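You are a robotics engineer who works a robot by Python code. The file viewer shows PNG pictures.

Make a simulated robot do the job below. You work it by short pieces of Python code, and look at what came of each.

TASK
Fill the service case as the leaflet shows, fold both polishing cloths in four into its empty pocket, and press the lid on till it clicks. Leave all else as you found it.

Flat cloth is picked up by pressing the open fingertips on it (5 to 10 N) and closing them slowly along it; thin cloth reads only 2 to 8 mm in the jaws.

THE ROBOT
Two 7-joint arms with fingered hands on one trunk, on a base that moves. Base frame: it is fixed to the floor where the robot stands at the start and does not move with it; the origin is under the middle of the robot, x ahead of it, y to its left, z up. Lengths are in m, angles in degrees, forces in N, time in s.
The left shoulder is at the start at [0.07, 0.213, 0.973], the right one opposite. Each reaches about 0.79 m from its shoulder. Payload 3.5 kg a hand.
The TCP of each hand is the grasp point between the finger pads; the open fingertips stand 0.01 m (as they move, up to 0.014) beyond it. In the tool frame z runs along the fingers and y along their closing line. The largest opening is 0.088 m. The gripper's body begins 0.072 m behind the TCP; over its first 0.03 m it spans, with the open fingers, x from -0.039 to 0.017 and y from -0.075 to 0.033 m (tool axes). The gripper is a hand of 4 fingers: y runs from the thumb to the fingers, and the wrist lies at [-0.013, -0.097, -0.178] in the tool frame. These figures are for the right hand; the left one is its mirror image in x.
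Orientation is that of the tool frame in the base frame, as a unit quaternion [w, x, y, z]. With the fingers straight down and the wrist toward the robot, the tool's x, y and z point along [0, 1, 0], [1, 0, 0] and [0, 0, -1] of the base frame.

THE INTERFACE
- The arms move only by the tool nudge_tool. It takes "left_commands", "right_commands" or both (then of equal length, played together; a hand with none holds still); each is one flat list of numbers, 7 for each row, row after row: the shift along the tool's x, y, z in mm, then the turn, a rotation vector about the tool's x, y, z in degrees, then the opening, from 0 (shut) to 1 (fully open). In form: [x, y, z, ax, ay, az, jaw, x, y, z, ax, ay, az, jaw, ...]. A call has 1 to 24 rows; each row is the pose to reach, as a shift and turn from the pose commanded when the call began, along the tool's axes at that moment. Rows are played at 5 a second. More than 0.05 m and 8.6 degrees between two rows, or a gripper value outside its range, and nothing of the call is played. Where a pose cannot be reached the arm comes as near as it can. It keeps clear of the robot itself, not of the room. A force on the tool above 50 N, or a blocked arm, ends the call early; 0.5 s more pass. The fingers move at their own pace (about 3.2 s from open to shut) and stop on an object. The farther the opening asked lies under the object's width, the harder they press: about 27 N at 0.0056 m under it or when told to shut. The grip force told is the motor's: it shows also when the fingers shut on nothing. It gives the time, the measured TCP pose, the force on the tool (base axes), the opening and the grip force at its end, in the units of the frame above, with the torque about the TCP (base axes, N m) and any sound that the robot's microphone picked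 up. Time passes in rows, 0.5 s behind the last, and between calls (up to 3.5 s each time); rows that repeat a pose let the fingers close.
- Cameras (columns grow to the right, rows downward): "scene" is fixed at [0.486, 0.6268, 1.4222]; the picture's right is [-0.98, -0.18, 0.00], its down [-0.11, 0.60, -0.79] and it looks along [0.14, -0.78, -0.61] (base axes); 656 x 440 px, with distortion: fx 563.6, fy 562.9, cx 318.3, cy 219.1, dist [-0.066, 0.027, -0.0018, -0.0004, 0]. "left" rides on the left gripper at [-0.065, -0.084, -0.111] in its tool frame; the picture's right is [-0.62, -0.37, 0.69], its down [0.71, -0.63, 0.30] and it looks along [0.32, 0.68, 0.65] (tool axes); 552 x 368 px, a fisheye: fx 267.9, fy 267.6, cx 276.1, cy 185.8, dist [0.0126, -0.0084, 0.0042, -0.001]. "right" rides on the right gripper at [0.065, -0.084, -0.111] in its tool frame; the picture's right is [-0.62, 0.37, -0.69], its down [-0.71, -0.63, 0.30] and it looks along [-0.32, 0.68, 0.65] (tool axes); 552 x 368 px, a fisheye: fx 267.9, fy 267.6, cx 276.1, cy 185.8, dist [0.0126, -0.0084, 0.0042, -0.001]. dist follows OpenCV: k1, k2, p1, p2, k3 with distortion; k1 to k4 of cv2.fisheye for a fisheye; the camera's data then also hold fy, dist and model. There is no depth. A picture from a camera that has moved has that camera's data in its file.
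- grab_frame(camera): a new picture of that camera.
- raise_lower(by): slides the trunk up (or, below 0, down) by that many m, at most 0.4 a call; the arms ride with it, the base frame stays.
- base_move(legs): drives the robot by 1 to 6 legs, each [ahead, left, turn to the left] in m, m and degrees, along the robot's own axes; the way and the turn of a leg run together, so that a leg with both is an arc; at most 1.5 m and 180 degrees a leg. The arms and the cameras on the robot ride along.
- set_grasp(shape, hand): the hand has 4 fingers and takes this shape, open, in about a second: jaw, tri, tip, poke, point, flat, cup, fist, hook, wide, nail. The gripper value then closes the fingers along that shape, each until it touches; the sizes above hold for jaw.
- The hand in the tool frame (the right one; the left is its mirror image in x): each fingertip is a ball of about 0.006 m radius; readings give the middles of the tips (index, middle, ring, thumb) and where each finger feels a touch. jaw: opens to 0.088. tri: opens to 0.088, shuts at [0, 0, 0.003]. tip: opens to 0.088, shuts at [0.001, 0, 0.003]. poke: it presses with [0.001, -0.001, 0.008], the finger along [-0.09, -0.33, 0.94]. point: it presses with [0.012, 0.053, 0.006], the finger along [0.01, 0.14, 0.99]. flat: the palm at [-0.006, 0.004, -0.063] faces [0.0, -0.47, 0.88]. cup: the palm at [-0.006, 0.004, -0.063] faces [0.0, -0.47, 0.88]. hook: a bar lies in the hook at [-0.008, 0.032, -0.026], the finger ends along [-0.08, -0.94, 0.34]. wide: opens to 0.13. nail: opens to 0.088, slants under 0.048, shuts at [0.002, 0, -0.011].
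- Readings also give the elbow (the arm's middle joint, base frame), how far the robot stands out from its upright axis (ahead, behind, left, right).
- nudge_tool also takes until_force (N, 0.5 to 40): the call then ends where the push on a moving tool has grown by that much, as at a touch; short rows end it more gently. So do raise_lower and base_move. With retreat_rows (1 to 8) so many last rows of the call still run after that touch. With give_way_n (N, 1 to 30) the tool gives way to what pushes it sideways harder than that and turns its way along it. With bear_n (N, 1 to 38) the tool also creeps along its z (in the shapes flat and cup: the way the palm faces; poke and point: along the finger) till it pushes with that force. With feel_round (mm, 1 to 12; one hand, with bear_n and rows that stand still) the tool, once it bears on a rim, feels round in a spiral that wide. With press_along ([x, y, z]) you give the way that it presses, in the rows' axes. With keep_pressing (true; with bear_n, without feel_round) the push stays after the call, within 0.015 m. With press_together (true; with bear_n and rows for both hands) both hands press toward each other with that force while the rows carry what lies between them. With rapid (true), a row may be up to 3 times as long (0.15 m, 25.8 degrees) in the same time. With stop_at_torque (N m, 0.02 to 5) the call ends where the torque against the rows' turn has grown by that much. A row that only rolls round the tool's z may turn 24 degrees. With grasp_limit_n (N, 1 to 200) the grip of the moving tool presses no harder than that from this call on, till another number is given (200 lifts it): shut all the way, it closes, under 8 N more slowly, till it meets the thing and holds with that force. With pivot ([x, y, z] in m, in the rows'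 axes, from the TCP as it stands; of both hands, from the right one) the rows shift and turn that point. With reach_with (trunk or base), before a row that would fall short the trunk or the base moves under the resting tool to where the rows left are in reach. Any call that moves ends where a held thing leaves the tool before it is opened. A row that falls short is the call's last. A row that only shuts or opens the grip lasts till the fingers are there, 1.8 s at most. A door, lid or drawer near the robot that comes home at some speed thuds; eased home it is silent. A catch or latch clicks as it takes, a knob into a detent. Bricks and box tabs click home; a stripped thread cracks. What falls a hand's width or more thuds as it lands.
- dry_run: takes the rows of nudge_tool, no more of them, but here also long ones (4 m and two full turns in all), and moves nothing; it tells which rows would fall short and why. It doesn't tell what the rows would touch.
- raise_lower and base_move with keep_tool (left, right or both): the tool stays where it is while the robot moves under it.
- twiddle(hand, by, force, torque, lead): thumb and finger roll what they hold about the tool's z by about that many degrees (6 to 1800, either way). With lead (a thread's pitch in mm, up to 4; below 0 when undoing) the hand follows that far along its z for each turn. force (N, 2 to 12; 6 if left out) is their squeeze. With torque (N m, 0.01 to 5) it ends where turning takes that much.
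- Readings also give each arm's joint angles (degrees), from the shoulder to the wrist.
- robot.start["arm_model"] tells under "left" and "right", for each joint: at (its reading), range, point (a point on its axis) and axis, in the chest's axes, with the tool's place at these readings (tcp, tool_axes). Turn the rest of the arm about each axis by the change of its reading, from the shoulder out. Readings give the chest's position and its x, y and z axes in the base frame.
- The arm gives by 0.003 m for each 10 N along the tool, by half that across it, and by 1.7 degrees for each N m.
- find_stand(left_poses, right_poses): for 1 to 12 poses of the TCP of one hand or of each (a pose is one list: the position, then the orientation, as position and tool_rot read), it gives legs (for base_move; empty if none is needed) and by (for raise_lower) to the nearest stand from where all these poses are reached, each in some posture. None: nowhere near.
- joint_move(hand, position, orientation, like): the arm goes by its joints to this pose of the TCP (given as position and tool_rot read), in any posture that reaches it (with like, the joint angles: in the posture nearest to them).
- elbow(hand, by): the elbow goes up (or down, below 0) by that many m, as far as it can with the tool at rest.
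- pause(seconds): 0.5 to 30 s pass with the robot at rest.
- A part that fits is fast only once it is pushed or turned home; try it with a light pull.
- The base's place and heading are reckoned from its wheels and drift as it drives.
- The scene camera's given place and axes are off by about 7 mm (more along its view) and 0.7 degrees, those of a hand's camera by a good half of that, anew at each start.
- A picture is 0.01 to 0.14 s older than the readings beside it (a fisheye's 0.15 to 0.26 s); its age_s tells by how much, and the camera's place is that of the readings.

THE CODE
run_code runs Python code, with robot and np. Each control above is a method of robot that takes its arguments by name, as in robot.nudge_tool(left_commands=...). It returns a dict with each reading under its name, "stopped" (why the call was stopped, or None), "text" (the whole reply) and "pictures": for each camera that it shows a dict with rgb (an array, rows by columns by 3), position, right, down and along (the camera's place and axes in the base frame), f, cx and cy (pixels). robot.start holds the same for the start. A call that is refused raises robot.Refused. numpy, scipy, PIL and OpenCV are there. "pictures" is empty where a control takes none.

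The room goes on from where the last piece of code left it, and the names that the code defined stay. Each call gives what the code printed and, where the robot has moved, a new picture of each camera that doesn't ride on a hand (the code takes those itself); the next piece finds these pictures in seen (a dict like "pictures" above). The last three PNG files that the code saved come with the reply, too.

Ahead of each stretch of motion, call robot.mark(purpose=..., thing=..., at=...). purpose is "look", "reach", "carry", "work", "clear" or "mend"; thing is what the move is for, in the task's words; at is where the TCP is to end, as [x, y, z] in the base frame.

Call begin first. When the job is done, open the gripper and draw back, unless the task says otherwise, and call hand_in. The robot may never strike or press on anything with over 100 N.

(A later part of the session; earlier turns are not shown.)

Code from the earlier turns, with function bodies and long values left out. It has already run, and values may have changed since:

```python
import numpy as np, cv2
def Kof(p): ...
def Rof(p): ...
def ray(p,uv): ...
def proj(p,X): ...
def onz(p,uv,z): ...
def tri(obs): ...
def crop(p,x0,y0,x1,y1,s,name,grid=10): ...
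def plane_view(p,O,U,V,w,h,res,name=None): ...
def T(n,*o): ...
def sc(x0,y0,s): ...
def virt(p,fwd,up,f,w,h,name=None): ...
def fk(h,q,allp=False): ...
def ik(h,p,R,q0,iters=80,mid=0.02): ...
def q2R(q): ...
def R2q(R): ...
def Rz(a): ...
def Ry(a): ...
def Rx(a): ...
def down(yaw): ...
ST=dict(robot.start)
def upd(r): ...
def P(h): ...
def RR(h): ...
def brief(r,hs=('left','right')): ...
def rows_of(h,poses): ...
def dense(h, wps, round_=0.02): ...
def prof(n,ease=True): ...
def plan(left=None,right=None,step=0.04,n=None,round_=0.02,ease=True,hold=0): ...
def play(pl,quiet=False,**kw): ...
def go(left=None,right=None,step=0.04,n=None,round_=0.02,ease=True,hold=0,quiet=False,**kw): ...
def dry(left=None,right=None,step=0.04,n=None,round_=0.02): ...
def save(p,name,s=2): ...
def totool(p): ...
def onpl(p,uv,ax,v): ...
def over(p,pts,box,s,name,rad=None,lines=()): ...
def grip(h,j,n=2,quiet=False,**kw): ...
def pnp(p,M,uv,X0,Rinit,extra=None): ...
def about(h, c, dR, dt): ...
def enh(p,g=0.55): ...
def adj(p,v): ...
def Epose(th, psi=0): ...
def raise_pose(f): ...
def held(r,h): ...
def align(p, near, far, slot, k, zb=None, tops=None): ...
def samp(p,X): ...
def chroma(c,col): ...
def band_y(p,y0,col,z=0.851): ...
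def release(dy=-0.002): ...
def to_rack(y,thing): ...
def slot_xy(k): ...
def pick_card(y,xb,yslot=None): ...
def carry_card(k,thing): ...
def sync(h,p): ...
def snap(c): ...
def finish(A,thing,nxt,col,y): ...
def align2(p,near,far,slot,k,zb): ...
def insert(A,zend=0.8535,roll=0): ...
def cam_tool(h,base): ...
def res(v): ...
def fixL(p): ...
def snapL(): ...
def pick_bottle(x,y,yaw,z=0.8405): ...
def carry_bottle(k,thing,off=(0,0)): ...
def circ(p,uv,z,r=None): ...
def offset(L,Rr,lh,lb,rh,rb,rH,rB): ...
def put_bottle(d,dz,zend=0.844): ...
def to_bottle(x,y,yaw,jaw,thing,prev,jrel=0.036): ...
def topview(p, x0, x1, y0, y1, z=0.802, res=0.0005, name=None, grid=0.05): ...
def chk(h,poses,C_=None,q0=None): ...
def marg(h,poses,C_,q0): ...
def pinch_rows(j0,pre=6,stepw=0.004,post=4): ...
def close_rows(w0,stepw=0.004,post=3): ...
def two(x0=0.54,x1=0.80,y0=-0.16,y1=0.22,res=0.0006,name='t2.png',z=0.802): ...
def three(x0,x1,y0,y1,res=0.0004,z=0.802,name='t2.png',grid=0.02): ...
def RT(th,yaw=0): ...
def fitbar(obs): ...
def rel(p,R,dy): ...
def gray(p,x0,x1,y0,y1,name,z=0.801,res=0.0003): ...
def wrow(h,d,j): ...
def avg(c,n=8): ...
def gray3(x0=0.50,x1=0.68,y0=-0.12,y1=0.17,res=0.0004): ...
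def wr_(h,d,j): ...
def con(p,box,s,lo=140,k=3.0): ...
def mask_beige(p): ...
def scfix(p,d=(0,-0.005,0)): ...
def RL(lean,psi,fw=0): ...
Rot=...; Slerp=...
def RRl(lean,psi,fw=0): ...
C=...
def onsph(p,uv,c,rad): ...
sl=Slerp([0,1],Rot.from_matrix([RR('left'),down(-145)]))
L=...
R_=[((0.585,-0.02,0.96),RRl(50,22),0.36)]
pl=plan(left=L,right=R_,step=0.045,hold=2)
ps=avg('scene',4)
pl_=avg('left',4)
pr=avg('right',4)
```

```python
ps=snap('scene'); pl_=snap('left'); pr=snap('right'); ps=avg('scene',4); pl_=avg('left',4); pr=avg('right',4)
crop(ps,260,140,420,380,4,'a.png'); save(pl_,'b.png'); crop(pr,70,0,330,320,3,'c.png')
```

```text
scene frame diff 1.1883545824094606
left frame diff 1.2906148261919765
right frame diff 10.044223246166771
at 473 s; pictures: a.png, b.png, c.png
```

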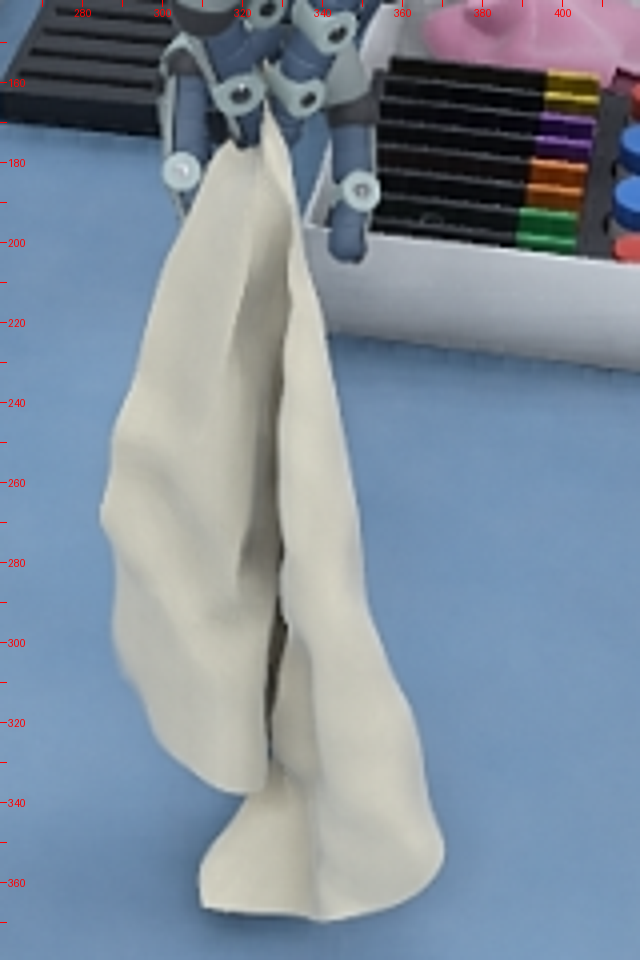

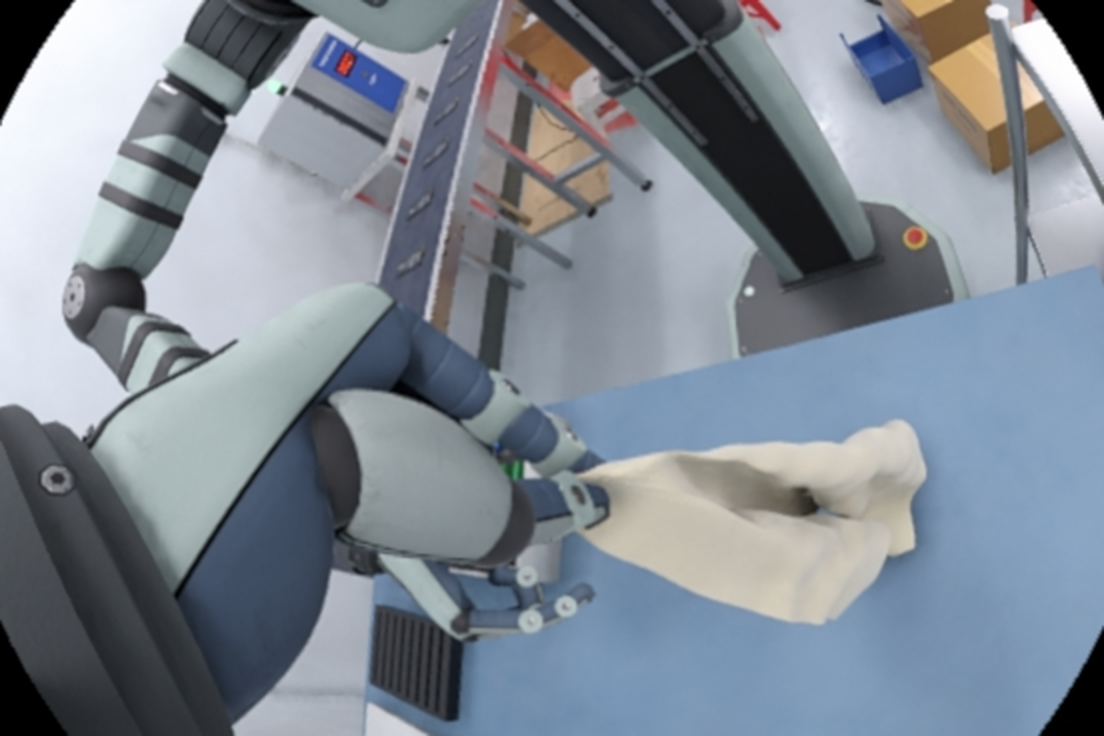

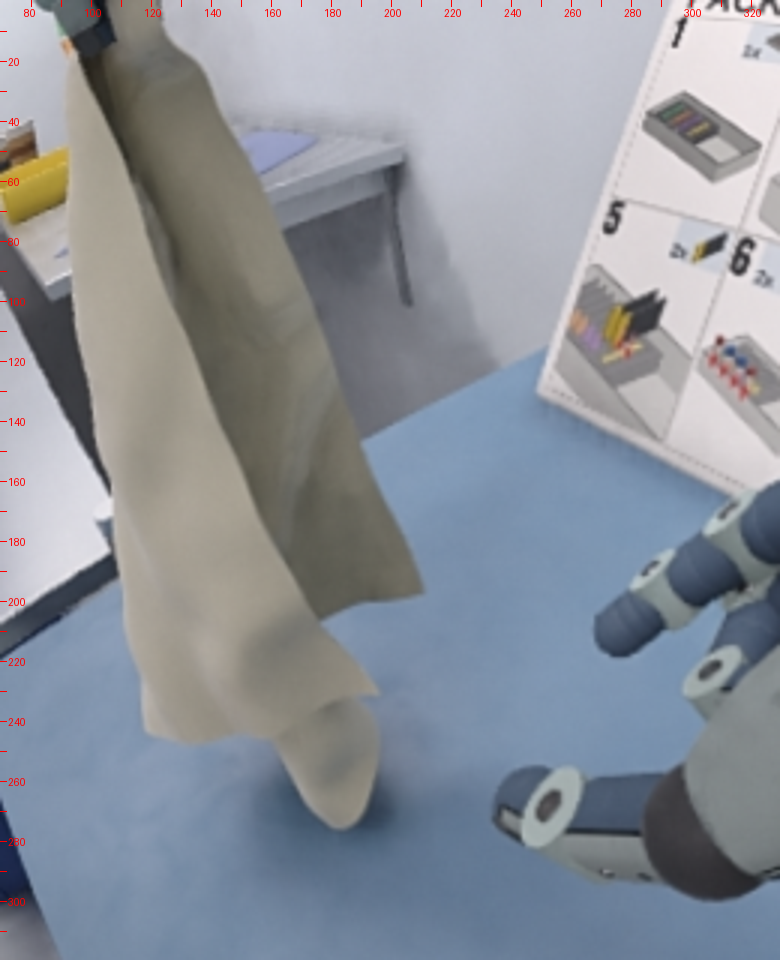

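```python
pr0=pr
d=ray(pr,(195,231))[0]
for t in np.arange(0.14,0.25,0.015):
    X=np.array(pr['position'])+d*t; print(round(t,3),X.round(3),np.linalg.norm(X-P('left')).round(3),proj(scfix(ps),X).round(0),proj(pl_,X).round(0))
print('C'); d=ray(pr,(210.5,197))[0]
for t in np.arange(0.18,0.28,0.02):
    X=np.array(pr['position'])+d*t; print(round(t,3),X.round(3),np.linalg.norm(X-P('left')).round(3),proj(scfix(ps),X).round(0))
```

```text
0.14 [ 0.553 -0.002  0.978] 0.151 [[351. 198.]] [[287. 250.]]
0.155 [0.556 0.008 0.966] 0.153 [[348. 208.]] [[300. 254.]]
0.17 [0.559 0.017 0.955] 0.156 [[344. 218.]] [[313. 257.]]
0.185 [0.562 0.027 0.944] 0.161 [[341. 229.]] [[325. 260.]]
0.2 [0.565 0.036 0.933] 0.167 [[337. 239.]] [[337. 263.]]
0.215 [0.568 0.046 0.922] 0.175 [[334. 250.]] [[349. 265.]]
0.23 [0.571 0.055 0.911] 0.183 [[330. 260.]] [[361. 268.]]
0.245 [0.575 0.065 0.899] 0.192 [[327. 271.]] [[372. 270.]]
C
0.18 [0.582 0.029 0.961] 0.146 [[326. 219.]]
0.2 [0.588 0.042 0.947] 0.153 [[320. 232.]]
0.22 [0.595 0.056 0.934] 0.162 [[314. 246.]]
0.24 [0.601 0.069 0.92 ] 0.173 [[307. 259.]]
0.26 [0.607 0.082 0.907] 0.186 [[301. 273.]]
0.28 [0.614 0.096 0.893] 0.199 [[294. 286.]]
at 473 s; pictures: none, as the robot has not moved
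```

```python
RRg=RRl(60,22)
robot.mark(purpose='mend',thing='beige polishing cloth, second corner',at=[0.58,0.09,0.885])
r=go(right=[((0.603,0.028,0.905),RRg,0.34)],step=0.03,hold=1)
pr=snap('right'); ps=snap('scene'); pl_=snap('left'); pr=avg('right',4); ps=avg('scene',3); pl_=avg('left',3)
crop(pr,90,40,330,330,3,'c.png'); crop(ps,260,140,420,380,4,'a.png')
print(pr0['position'],pr['position'])
```

```text
t 474.1 stopped: None
right [0.6033 0.0294 0.9052] ypr [11.8 19.2 58.1] F [0.8, -2.5, 0.5] T [0.07, 0.01, 0.17] w 0.0289 g 0.0 q [79.2, 25.7, 47.2, 76.0, -24.1, -15.9, -25.8]
   right joints allow a turn about the tool's z of : [120.0, -50.0]
right frame diff 8.349944536336904
scene frame diff 1.150446923503326
left frame diff 7.926271069628229
[ 0.5244 -0.091   1.0818] [ 0.5493 -0.0619  1.0164]
at 474 s; pictures: scene, c.png, a.png
```

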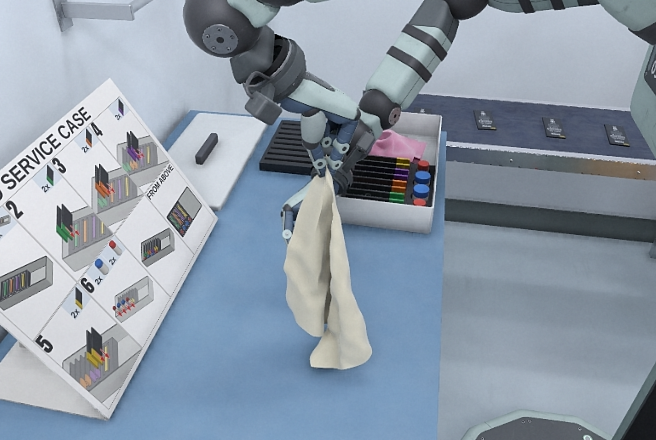

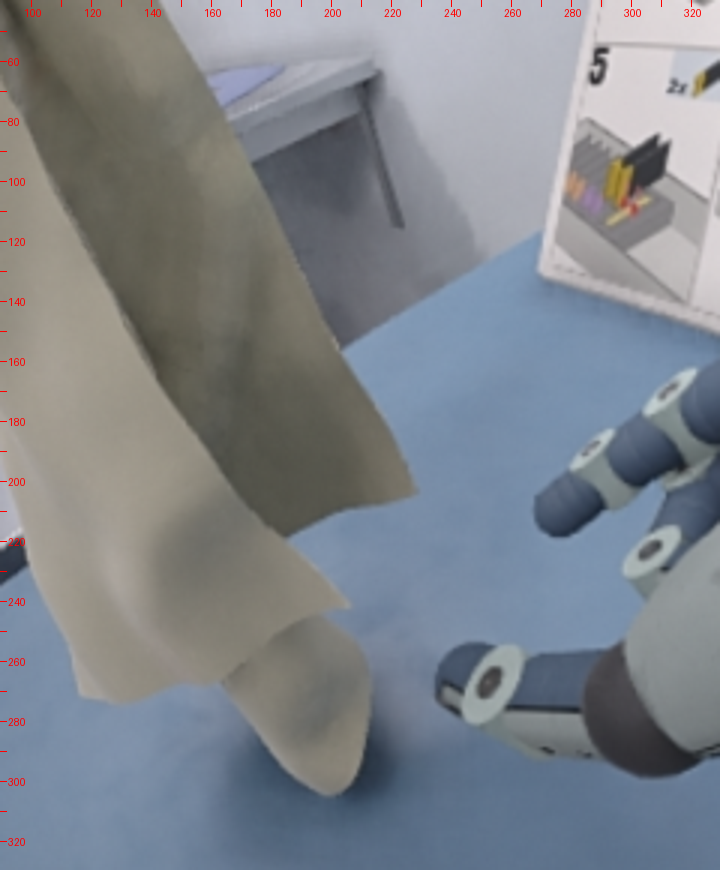

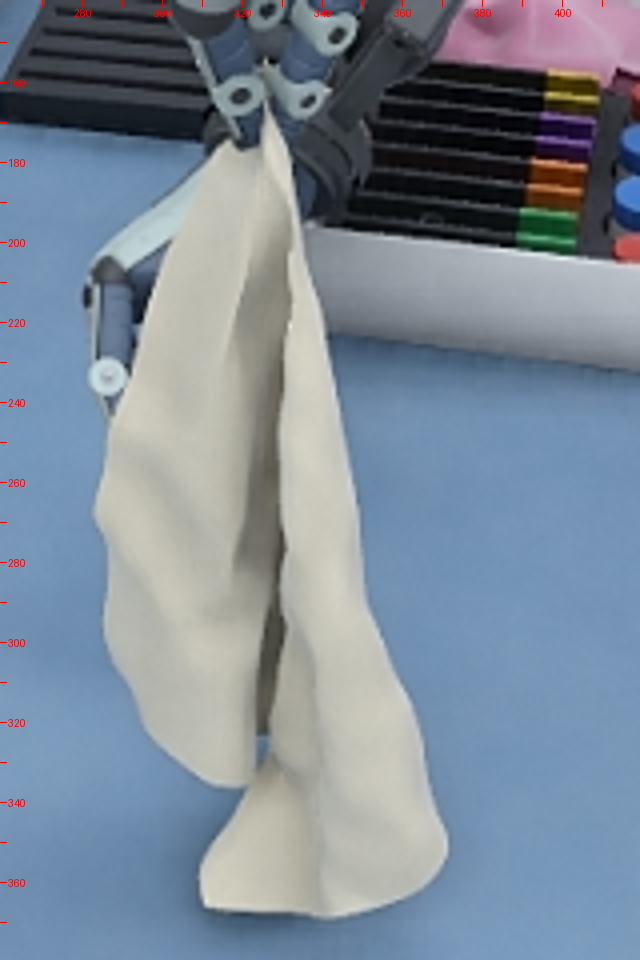

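```python
for k,(a,b) in {'B':((195,231),(206,242)),'C':((210.5,197),(228.5,204)),'back':((118,243),(116,271)),'tip':((183,276),(200,304.5))}.items():
    X,e=tri([(pr0,a),(pr,b)]); print(k,X.round(4),e,np.linalg.norm(X-P('left')).round(3),proj(scfix(ps),X).round(0))
d=ray(pr,(206,242))[0]
for t in np.arange(0.16,0.24,0.01):
    X=np.array(pr['position'])+d*t; print(round(t,3),X.round(3),np.linalg.norm(X-P('left')).round(3),proj(pr0,X).round(0))
```

```text
B [0.584  0.0913 0.8689] [array([ 0.6, -0.9]), array([-0.7,  1.2])] 0.22 [[317. 299.]]
C [0.6444 0.1585 0.8298] [array([ 0.3, -0.2]), array([-0.3,  0.3])] 0.275 [[263. 350.]]
back [0.5043 0.162  0.8483] [array([-0.1,  1.4]), array([ 0.1, -1.7])] 0.256 [[368. 358.]]
tip [0.5495 0.1089 0.7894] [array([0. , 0.1]), array([-0. , -0.1])] 0.299 [[338. 351.]]
0.16 [0.576 0.052 0.907] 0.187 [[202. 233.]]
0.17 [0.578 0.059 0.9  ] 0.192 [[201. 232.]]
0.18 [0.579 0.066 0.894] 0.197 [[200. 231.]]
0.19 [0.581 0.073 0.887] 0.203 [[199. 231.]]
0.2 [0.582 0.08  0.88 ] 0.209 [[198. 230.]]
0.21 [0.584 0.088 0.873] 0.216 [[197. 230.]]
0.22 [0.586 0.095 0.866] 0.222 [[196. 229.]]
0.23 [0.587 0.102 0.859] 0.229 [[195. 229.]]
at 474 s; pictures: none, as the robot has not moved
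```

```python
RRg=RRl(60,28); gB=np.array([0.574,0.096,0.886])
r=go(right=[(gB-0.04*RRg[:,2]+np.array([0,0,-0.008]),RRg,0.33),(gB,RRg,0.33)],step=0.016,hold=1)
pr=snap('right'); ps=snap('scene'); pl_=snap('left'); pr=avg('right',4); ps=avg('scene',3); pl_=avg('left',3)
crop(pr,130,100,350,330,4,'c.png'); crop(ps,260,180,420,380,4,'a.png')
```

```text
t 476.0 stopped: None
right [0.5752 0.0974 0.887 ] ypr [14.5 23.6 57. ] F [0.6, -2.2, 0.5] T [0.05, -0.01, 0.11] w 0.0278 g 0.1 q [76.0, 16.2, 47.8, 72.0, -23.3, -14.3, -26.0]
   right joints allow a turn about the tool's z of : [100.0, -40.0]
right frame diff 1.642638429426591
scene frame diff 1.181274251662971
left frame diff 15.24925009189246
at 476 s; pictures: scene, c.png, a.png
```

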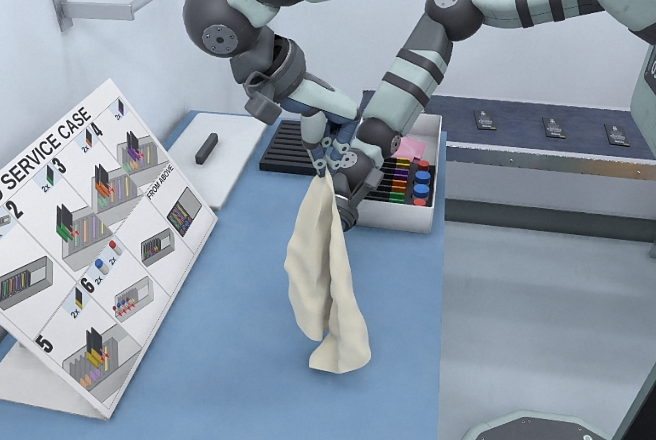

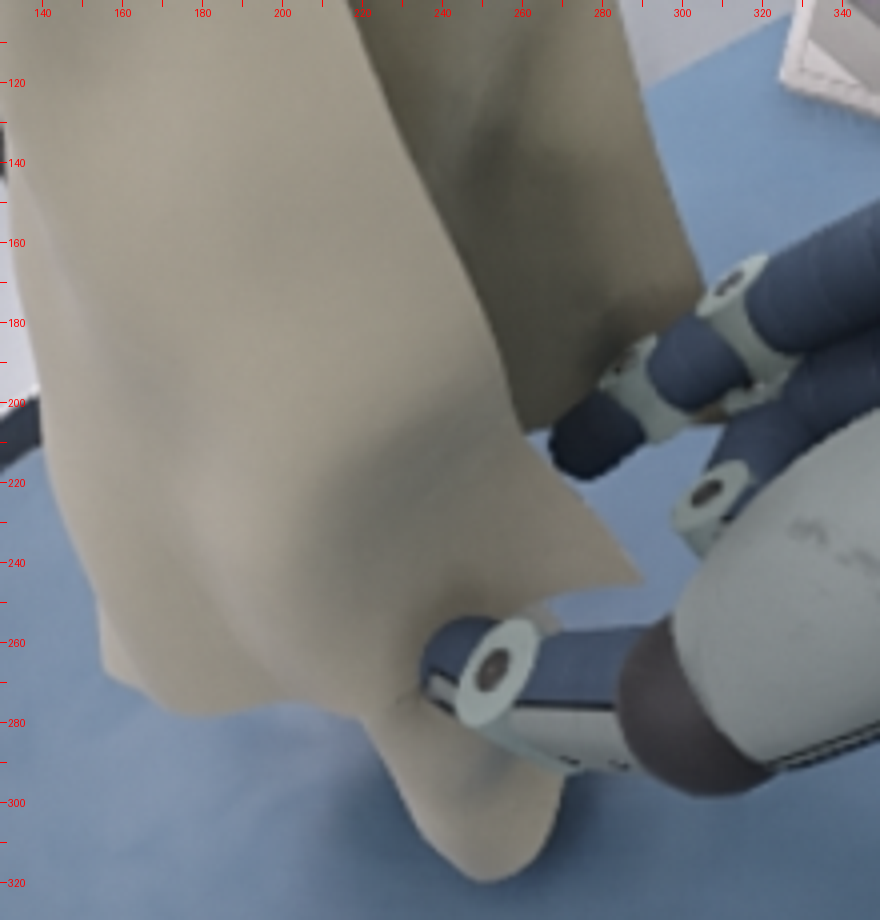

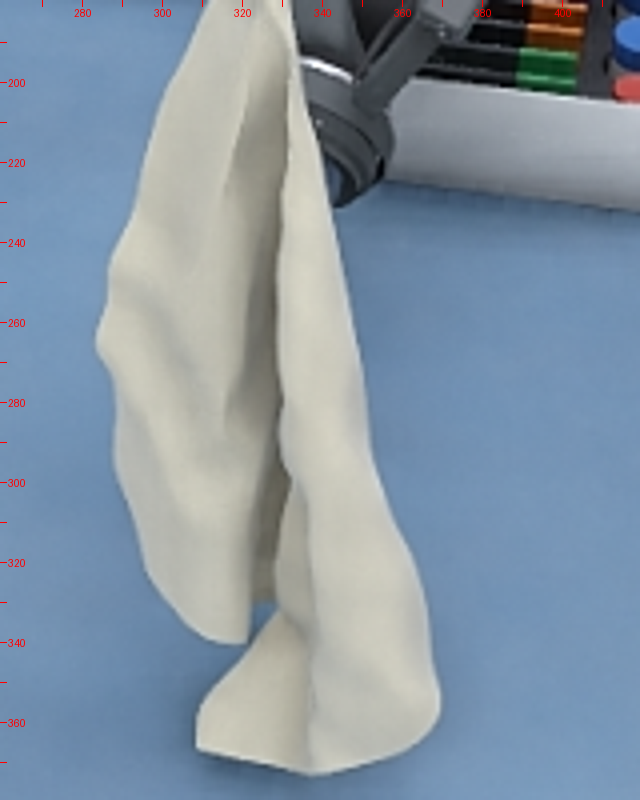

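```python
r=go(right=[(P('right')+np.array([0.001,-0.002,0.007]),RRg,0.3)],n=1,quiet=True,grasp_limit_n=8.5)
r=go(right=[(P('right'),RRg,0.16)],n=2,quiet=True,grasp_limit_n=8.5)
r=grip('right',0.0,n=3,grasp_limit_n=8.5)
pr=snap('right'); pr=avg('right',4)
crop(pr,130,100,350,330,4,'c.png')
```

```text
t 480.0 stopped: None
right [0.5762 0.0953 0.8935] ypr [15.1 23.8 56.8] F [0.6, -2.2, 0.7] T [0.08, -0.01, 0.11] w 0.0 g 8.7 q [77.0, 16.6, 47.6, 72.8, -23.3, -14.8, -26.0]
   left_mean force : [0.31, 0.31, -0.13]
   right_mean force : [0.61, -2.18, 0.4]
   right joints allow a turn about the tool's z of : [100.0, -50.0]
[[[0.002, -0.0006, 0.0024], [-0.0077, -0.003, -0.0464], [-0.0211, -0.0057, -0.0526], [-0.0076, -0.0008, 0.0018]]]
right frame diff 14.884816083805923
at 480 s; pictures: scene, c.png
```

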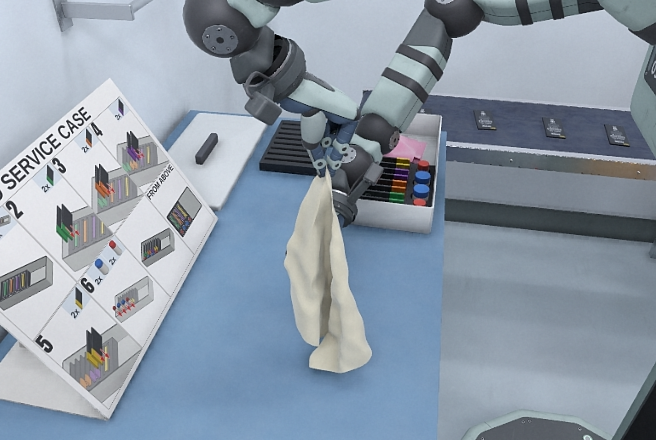

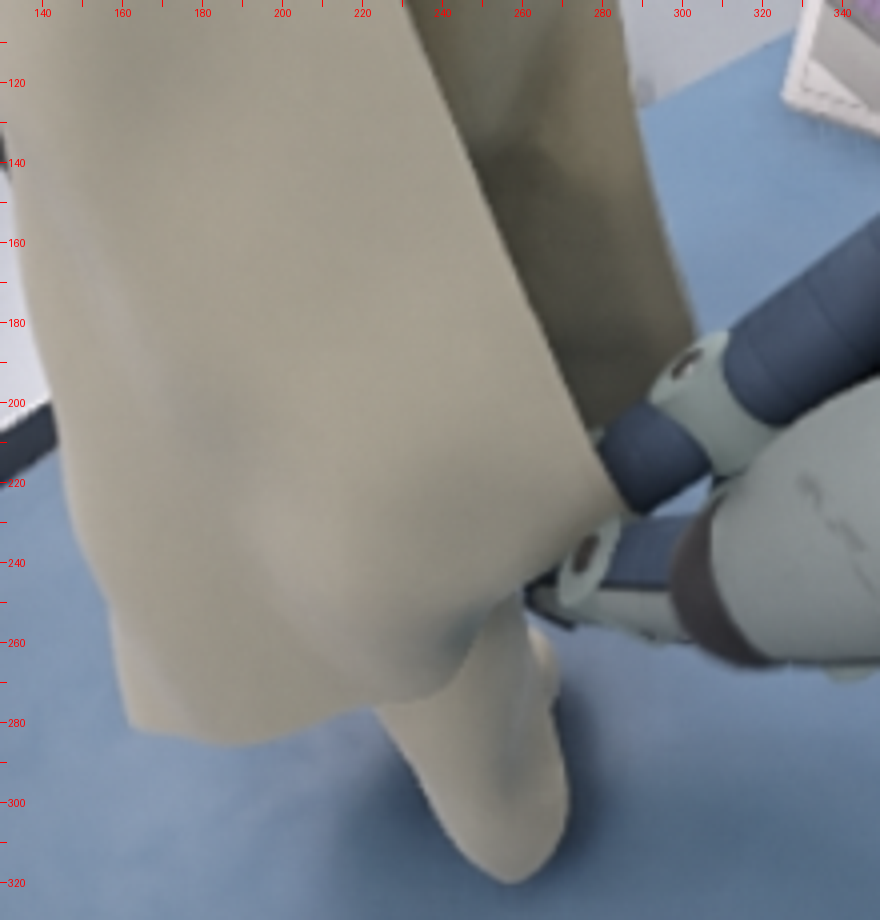

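```python
r=go(right=[(P('right')+np.array([0.005,-0.04,0.015]),RRl(55,24),0.0)],step=0.016,hold=1)
print(ST['right_fingertips'])
pr=snap('right'); ps=snap('scene'); pl_=snap('left'); pr=avg('right',4); pl_=avg('left',3)
crop(pr,130,100,350,330,4,'c.png'); crop(pl_,270,180,480,350,4,'b.png')
```

```text
t 482.1 stopped: None
right [0.5805 0.0549 0.9086] ypr [14.7 19.6 52.5] F [0.6, -1.9, 0.7] T [0.05, 0.01, 0.13] w 0.0 g 8.9 q [83.6, 23.9, 45.9, 84.0, -19.3, -8.3, -29.2]
   right joints allow a turn about the tool's z of : [130.0, -60.0]
[[0.0025, -0.002, 0.0026], [-0.0082, -0.0005, -0.0471], [-0.0207, -0.0036, -0.0547], [-0.0076, -0.0008, 0.0018]]
right frame diff 11.143078200483092
left frame diff 4.991426105335013
at 482 s; pictures: scene, c.png, b.png
```

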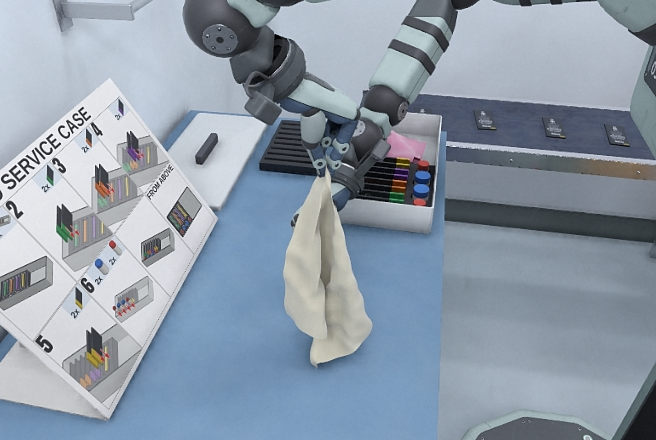

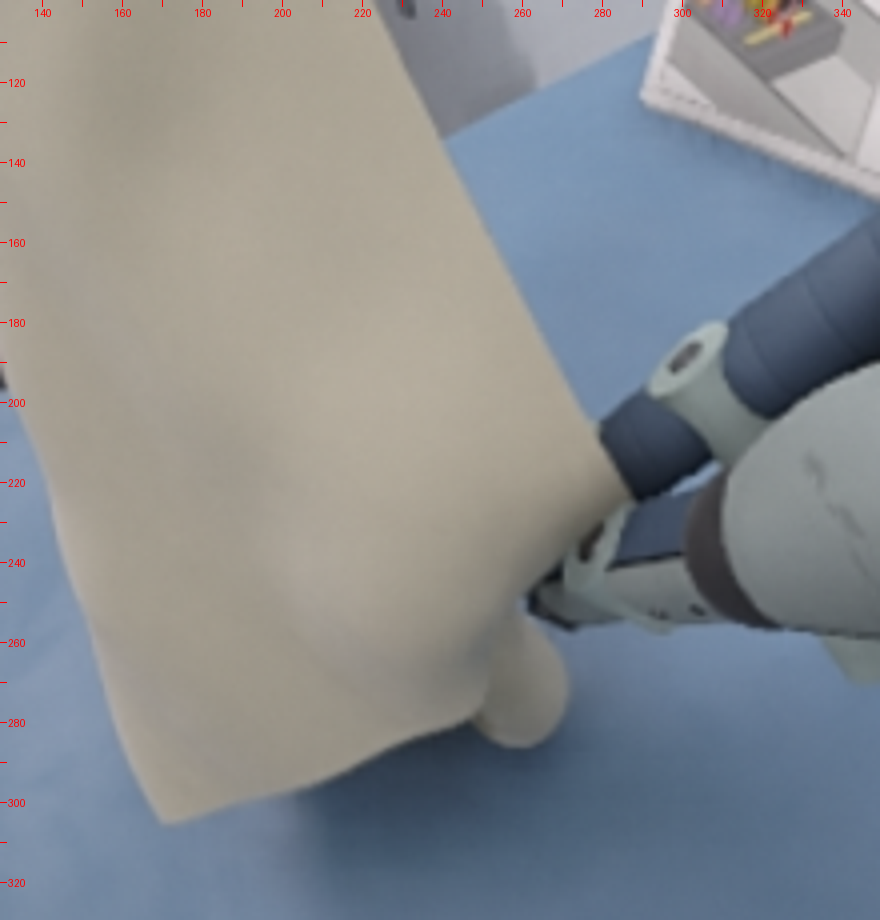

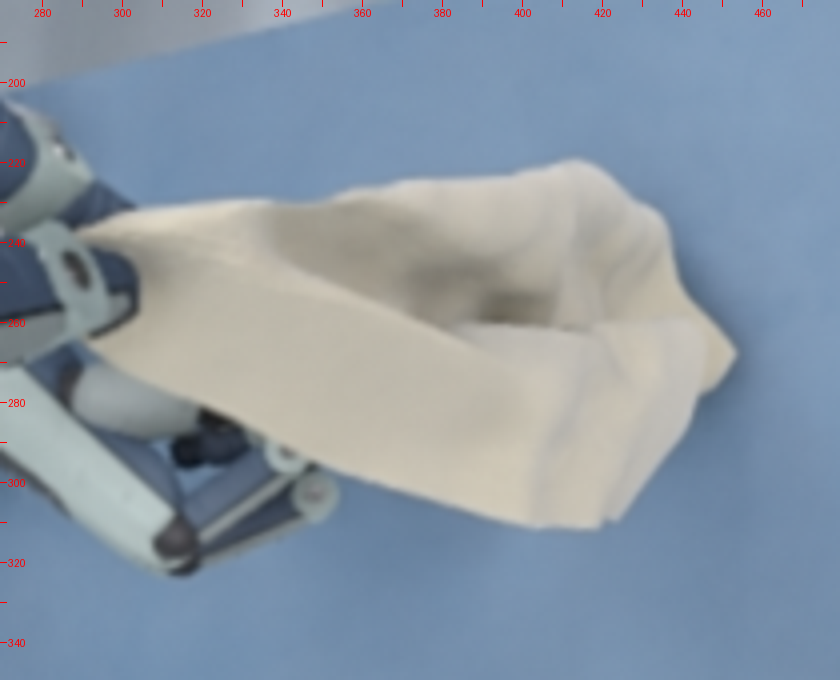

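```python
robot.mark(purpose='mend',thing='beige polishing cloth',at=[0.66,-0.08,1.06])
n=24
pL0,pR0=P('left'),P('right'); pL1=np.array([0.66,0.115,1.065]); 
d0=pR0-pL0; d1=np.array([0,-0.188,0.0])
RL1=down(-10); RR1=down(10)
sR=Slerp([0,1],Rot.from_matrix([RR('right'),RR1]))
pl={'left':[],'right':[]}
for t in prof(n,True):
    a=d0/np.linalg.norm(d0); b=d1/np.linalg.norm(d1); om=np.arccos(a@b); dd=(np.sin((1-t)*om)*a+np.sin(t*om)*b)/np.sin(om)
    rad=np.linalg.norm(d0)*(1-t)+0.188*t-0.012*np.sin(np.pi*t)
    pL=pL0*(1-t)+pL1*t+np.array([0,0,0.025*np.sin(np.pi*t)])
    pl['left'].append((pL,down(-145+135*t),0.0)); pl['right'].append((pL+rad*dd,sR(t).as_matrix(),0.0))
print(marg('left',[(p,R) for p,R,j in pl['left']],C,ST['left_joint angles']), marg('right',[(p,R) for p,R,j in pl['right']],C,ST['right_joint angles']), np.diff(prof(n,True)).max()*135)
r=play(pl)
ps=snap('scene'); pl_=snap('left'); pr=snap('right'); ps=snap('scene'); pl_=snap('left'); pr=snap('right')
save(pl_,'b.png'); save(pr,'c.png')
```

```text
Traceback (most recent call last):
  File "code206", line 12, in <module>
    pl['left'].append((pL,down(-145+135*t),0.0)); pl['right'].append((pL+rad*dd,sR(t).as_matrix(),0.0))
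                                                                                ~~^^^
ValueError: Interpolation times must be within the range [0, 1], both inclusive.
at 482 s; pictures: none, as the robot has not moved
```

```python
pl={'left':[],'right':[]}
for t in np.clip(prof(n,True),0,1):
    a=d0/np.linalg.norm(d0); b=d1/np.linalg.norm(d1); om=np.arccos(a@b); dd=(np.sin((1-t)*om)*a+np.sin(t*om)*b)/np.sin(om)
    rad=np.linalg.norm(d0)*(1-t)+0.188*t-0.012*np.sin(np.pi*t)
    pL=pL0*(1-t)+pL1*t+np.array([0,0,0.025*np.sin(np.pi*t)])
    pl['left'].append((pL,down(-145+135*t),0.0)); pl['right'].append((pL+rad*dd,sR(t).as_matrix(),0.0))
m1=marg('left',[(p,R) for p,R,j in pl['left']],C,ST['left_joint angles']); m2=marg('right',[(p,R) for p,R,j in pl['right']],C,ST['right_joint angles'])
print(m1,m2, np.diff(prof(n,True)).max()*135)
if m1[0]>3 and m2[0]>3:
    r=play(pl)
    ps=snap('scene'); pl_=snap('left'); pr=snap('right'); ps=snap('scene'); pl_=snap('left'); pr=snap('right')
    save(pl_,'b.png'); save(pr,'c.png')
```

```text
(np.float64(32.0), (0, 1), 9) (np.float64(36.5), (23, 4), 21) 6.026785714285722
t 489.0 stopped: None
left [0.658  0.1146 1.0645] ypr [-9.9  0.2 -0.1] F [-0.1, 0.4, 0.0] T [-0.06, -0.01, -0.03] w 0.0 g 8.1 q [115.5, 27.8, 65.1, 98.6, 55.9, 11.9, -29.5]
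right [ 0.66   -0.0728  1.0651] ypr [ 9.8 -0.2  0. ] F [-0.2, 0.0, 1.3] T [-0.01, 0.06, -0.01] w 0.0 g 8.7 q [130.9, 12.0, 38.2, 99.5, 32.9, 2.8, -14.5]
   left joints allow a turn about the tool's z of : [130.0, -80.0]
   right joints allow a turn about the tool's z of : [70.0, -130.0]
at 489 s; pictures: scene, b.png, c.png
```

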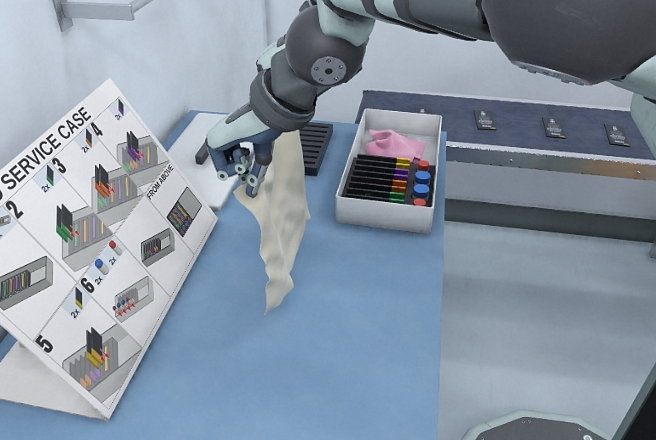

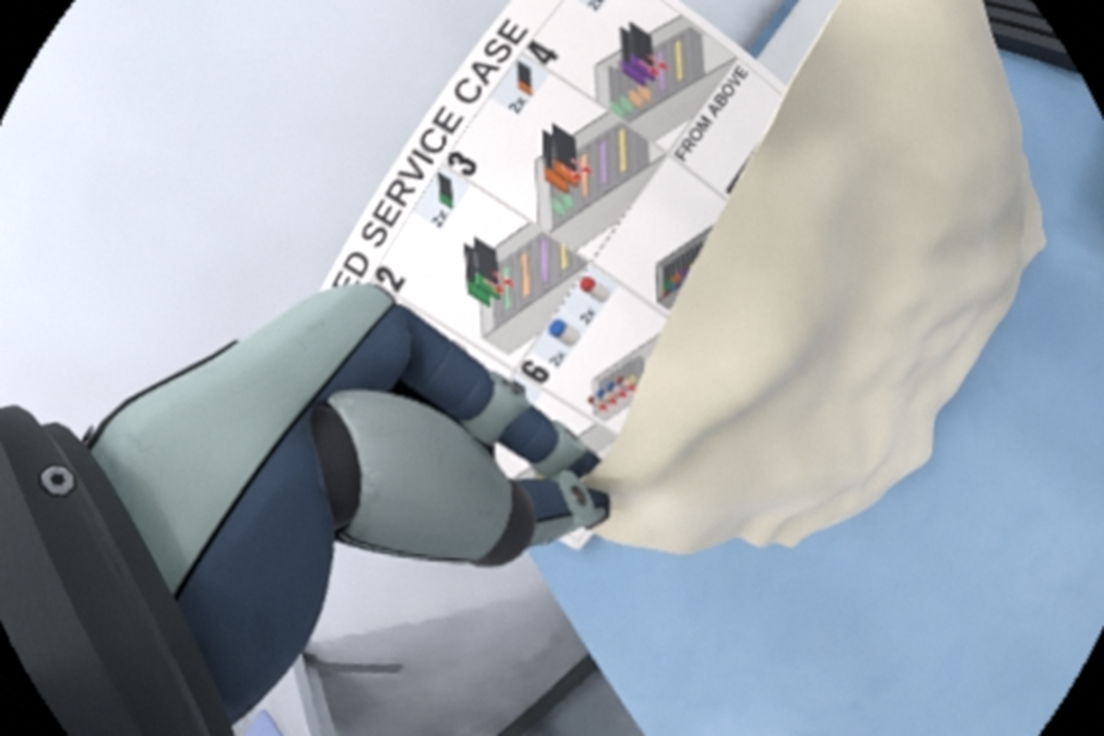

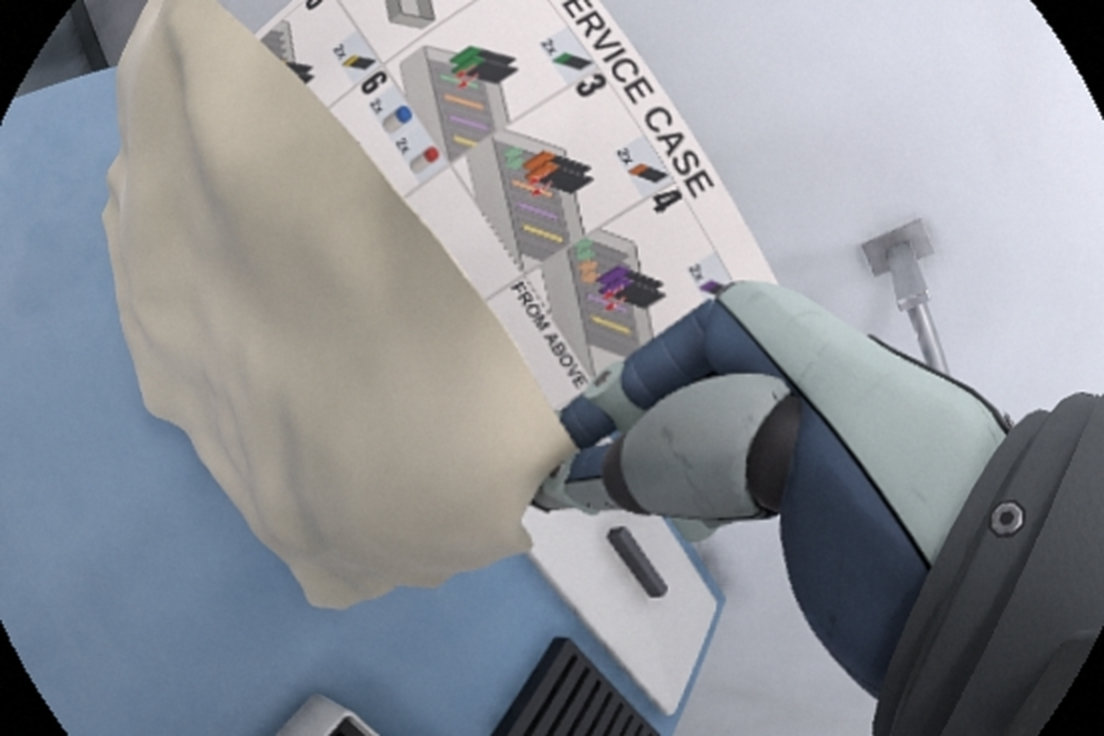

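```python
robot.mark(purpose='work',thing='beige polishing cloth, first fold',at=[0.535,-0.078,0.905])
yl,yr=0.117,-0.078
path=[(0.675,1.045),(0.665,1.015),(0.60,0.95),(0.535,0.905)]
r=go(left=[((x,yl,z),RL1,0.0) for x,z in path],right=[((x,yr,z),RR1,0.0) for x,z in path],step=0.018,hold=1)
ps=snap('scene'); pl_=snap('left'); pr=snap('right'); ps=avg('scene',3); pl_=avg('left',3); pr=avg('right',3)
crop(ps,220,180,420,380,4,'a.png'); save(pl_,'b.png'); save(pr,'c.png')
```

```text
t 492.6 stopped: None
left [0.5349 0.1171 0.9052] ypr [-10.   -0.2  -0. ] F [0.3, 0.2, 0.0] T [-0.01, 0.03, -0.04] w 0.0 g 8.6 q [97.8, 30.1, 55.2, 120.6, 48.1, 45.0, -19.3]
right [ 0.5357 -0.0777  0.9058] ypr [10.1 -0.1  0.1] F [0.0, -0.1, 1.2] T [0.0, 0.07, 0.01] w 0.0 g 8.3 q [113.4, 9.4, 32.6, 120.1, 30.7, 38.9, -4.2]
   left joints allow a turn about the tool's z of : [190.0, -230.0]
   right joints allow a turn about the tool's z of : [130.0, -190.0]
scene frame diff 1.1840955284552845
left frame diff 2.066287282083596
right frame diff 1.88497361373661
at 493 s; pictures: scene, a.png, b.png, c.png
```

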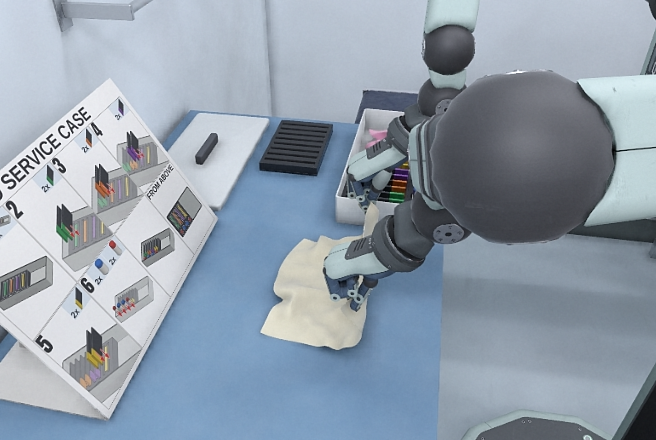

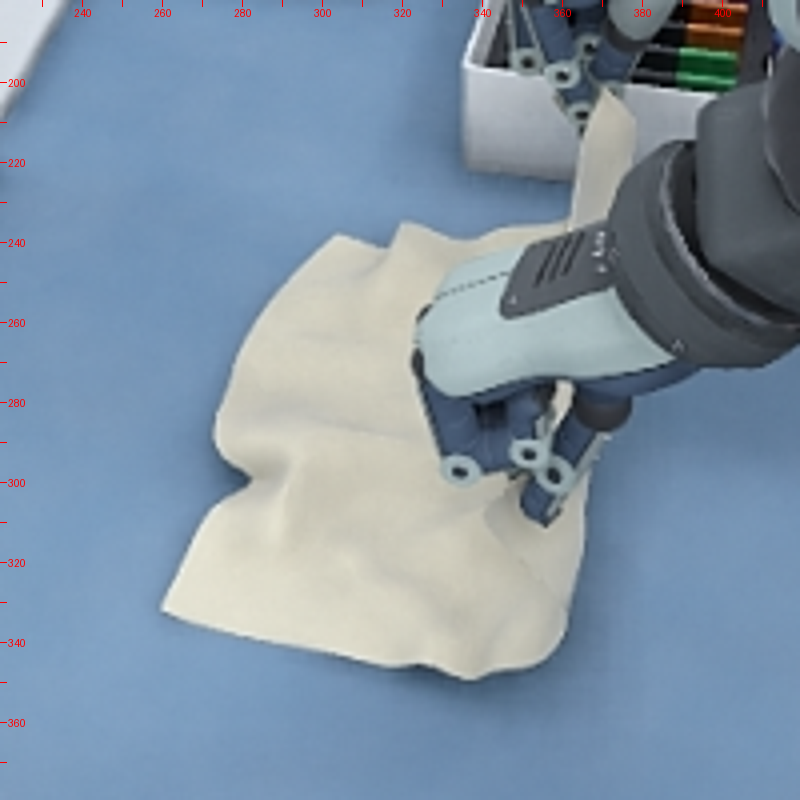

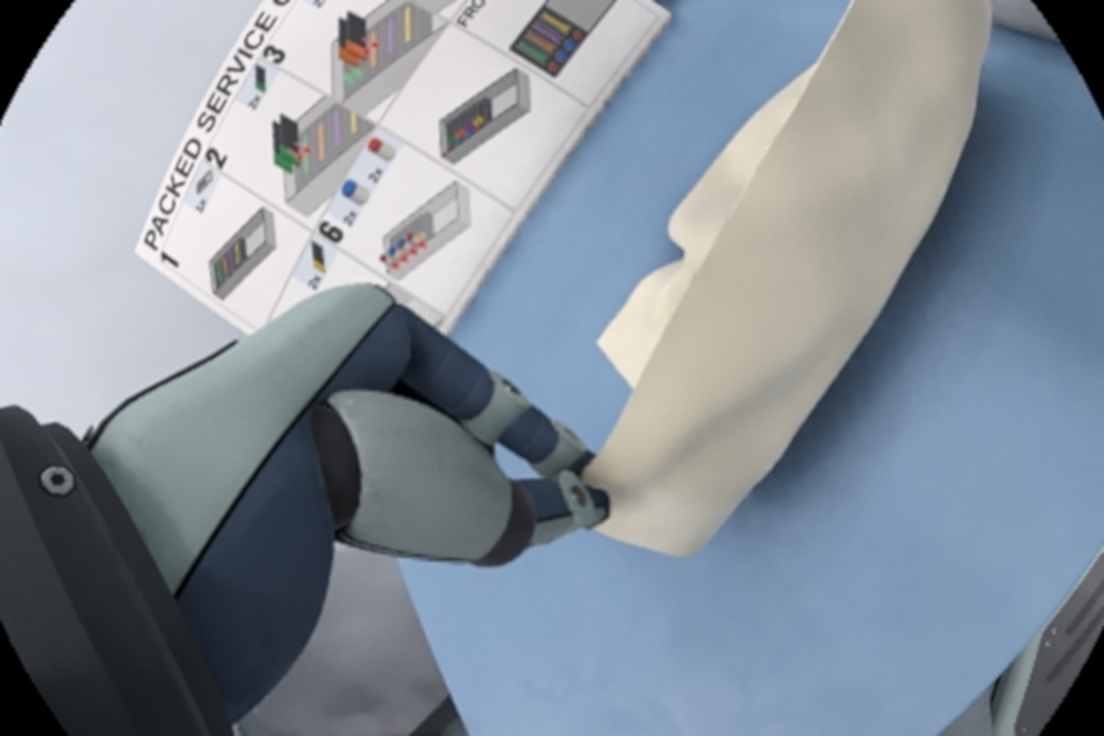

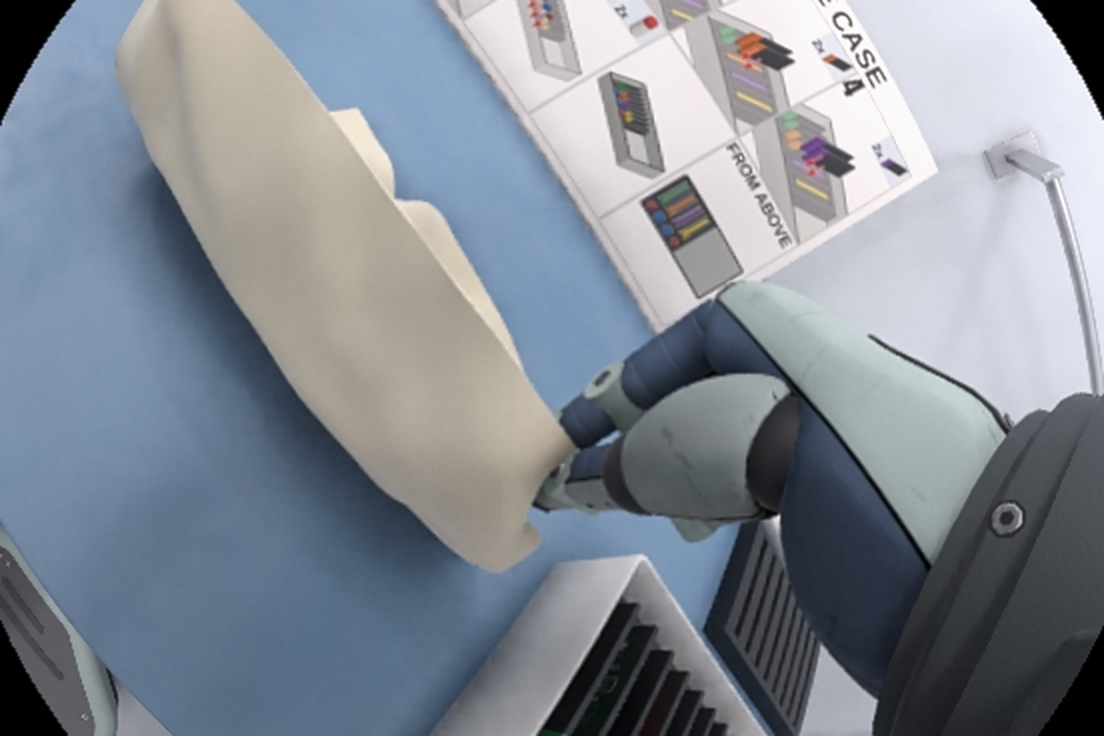

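```python
S=scfix(ps,(0,-0.007,0))
print('C',tri([(pl_,(299,171)),(pr,(179.5,54))]),onz(S,(259.5,331.5),0.803),onz(pl_,(299,171),0.803),onz(pr,(179.5,54),0.803))
print('D',onz(S,(303.5,238),0.803))
for uv in [(273,289),(280,262),(290,250),(340,240),(300,342),(340,348)]: print(uv,onz(S,uv,0.803).round(3))
topview(S,0.50,0.70,-0.14,0.17,z=0.803,res=0.0004,name='a.png',grid=0.02)
crop(ps,325,270,385,340,10,'b.png'); crop(ps,340,180,400,240,10,'c.png')
```

```text
C (array([0.6563, 0.0989, 0.8131]), [array([-0.6, -0.4]), array([-0.6,  0.4])]) [[0.6648 0.1038 0.803 ]] [[0.6657 0.1003 0.803 ]] [[0.6681 0.1056 0.803 ]]
D [[ 0.6444 -0.1145  0.803 ]]
(273, 289) [[0.666 0.016 0.803]]
(280, 262) [[ 0.67  -0.047  0.803]]
(290, 250) [[ 0.66  -0.079  0.803]]
(340, 240) [[ 0.582 -0.12   0.803]]
(300, 342) [[0.604 0.112 0.803]]
(340, 348) [[0.547 0.113 0.803]]
at 493 s; pictures: a.png, b.png, c.png
```

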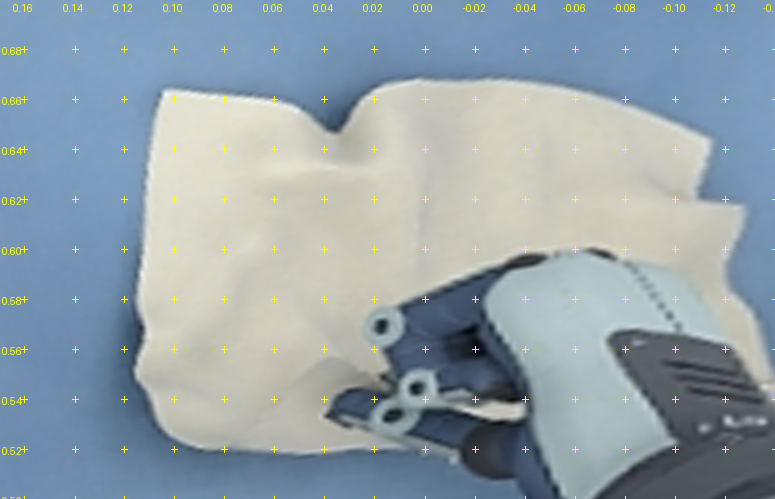

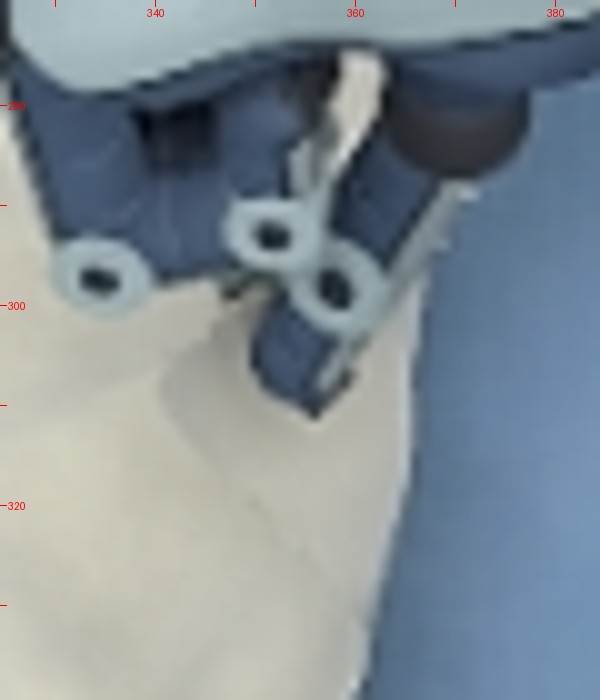

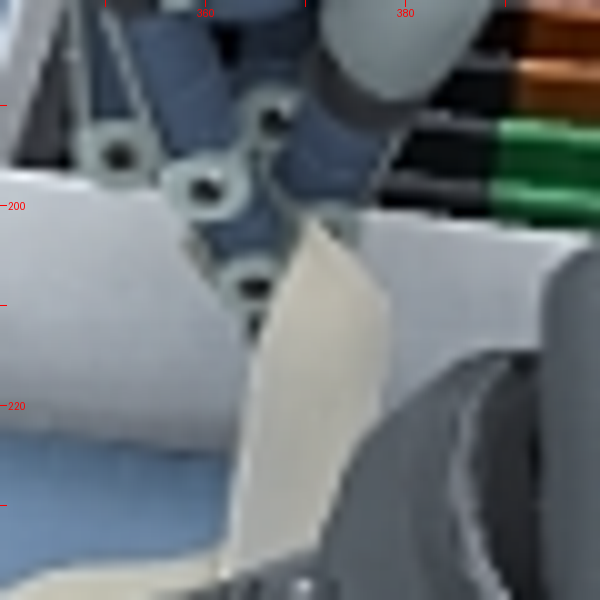

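```python
robot.mark(purpose='work',thing='beige polishing cloth, first fold',at=[0.64,-0.097,0.824])
Lp=[(0.575,0.108,0.897),(0.615,0.10,0.868),(0.646,0.097,0.826)]
Rp=[(0.572,-0.086,0.897),(0.61,-0.094,0.868),(0.638,-0.097,0.826)]
r=go(left=[(p,RL1,0.0) for p in Lp],right=[(p,RR1,0.0) for p in Rp],step=0.016,hold=1)
ps=snap('scene'); pl_=snap('left'); pr=snap('right'); ps=avg('scene',3); pl_=avg('left',3); pr=avg('right',3)
S=scfix(ps,(0,-0.007,0))
crop(ps,220,180,420,380,4,'a.png'); save(pl_,'b.png'); save(pr,'c.png')
```

```text
t 495.9 stopped: None
left [0.6464 0.0962 0.826 ] ypr [-10.   -0.2  -0. ] F [0.1, 0.1, 0.2] T [-0.01, 0.02, -0.01] w 0.0 g 8.4 q [86.3, 18.6, 52.0, 83.7, 28.3, 30.1, -39.2]
right [ 0.6385 -0.0967  0.8265] ypr [10.   0.1 -0.2] F [0.1, -0.1, 1.3] T [0.0, 0.09, 0.0] w 0.0 g 8.6 q [98.2, 7.7, 26.2, 87.8, 15.1, 25.1, -21.0]
   left joints allow a turn about the tool's z of : [100.0, -70.0]
   right joints allow a turn about the tool's z of : [70.0, -100.0]
scene frame diff 1.1515440225424982
left frame diff 13.310929623503466
right frame diff 7.042953161100609
at 496 s; pictures: scene, a.png, b.png, c.png
```

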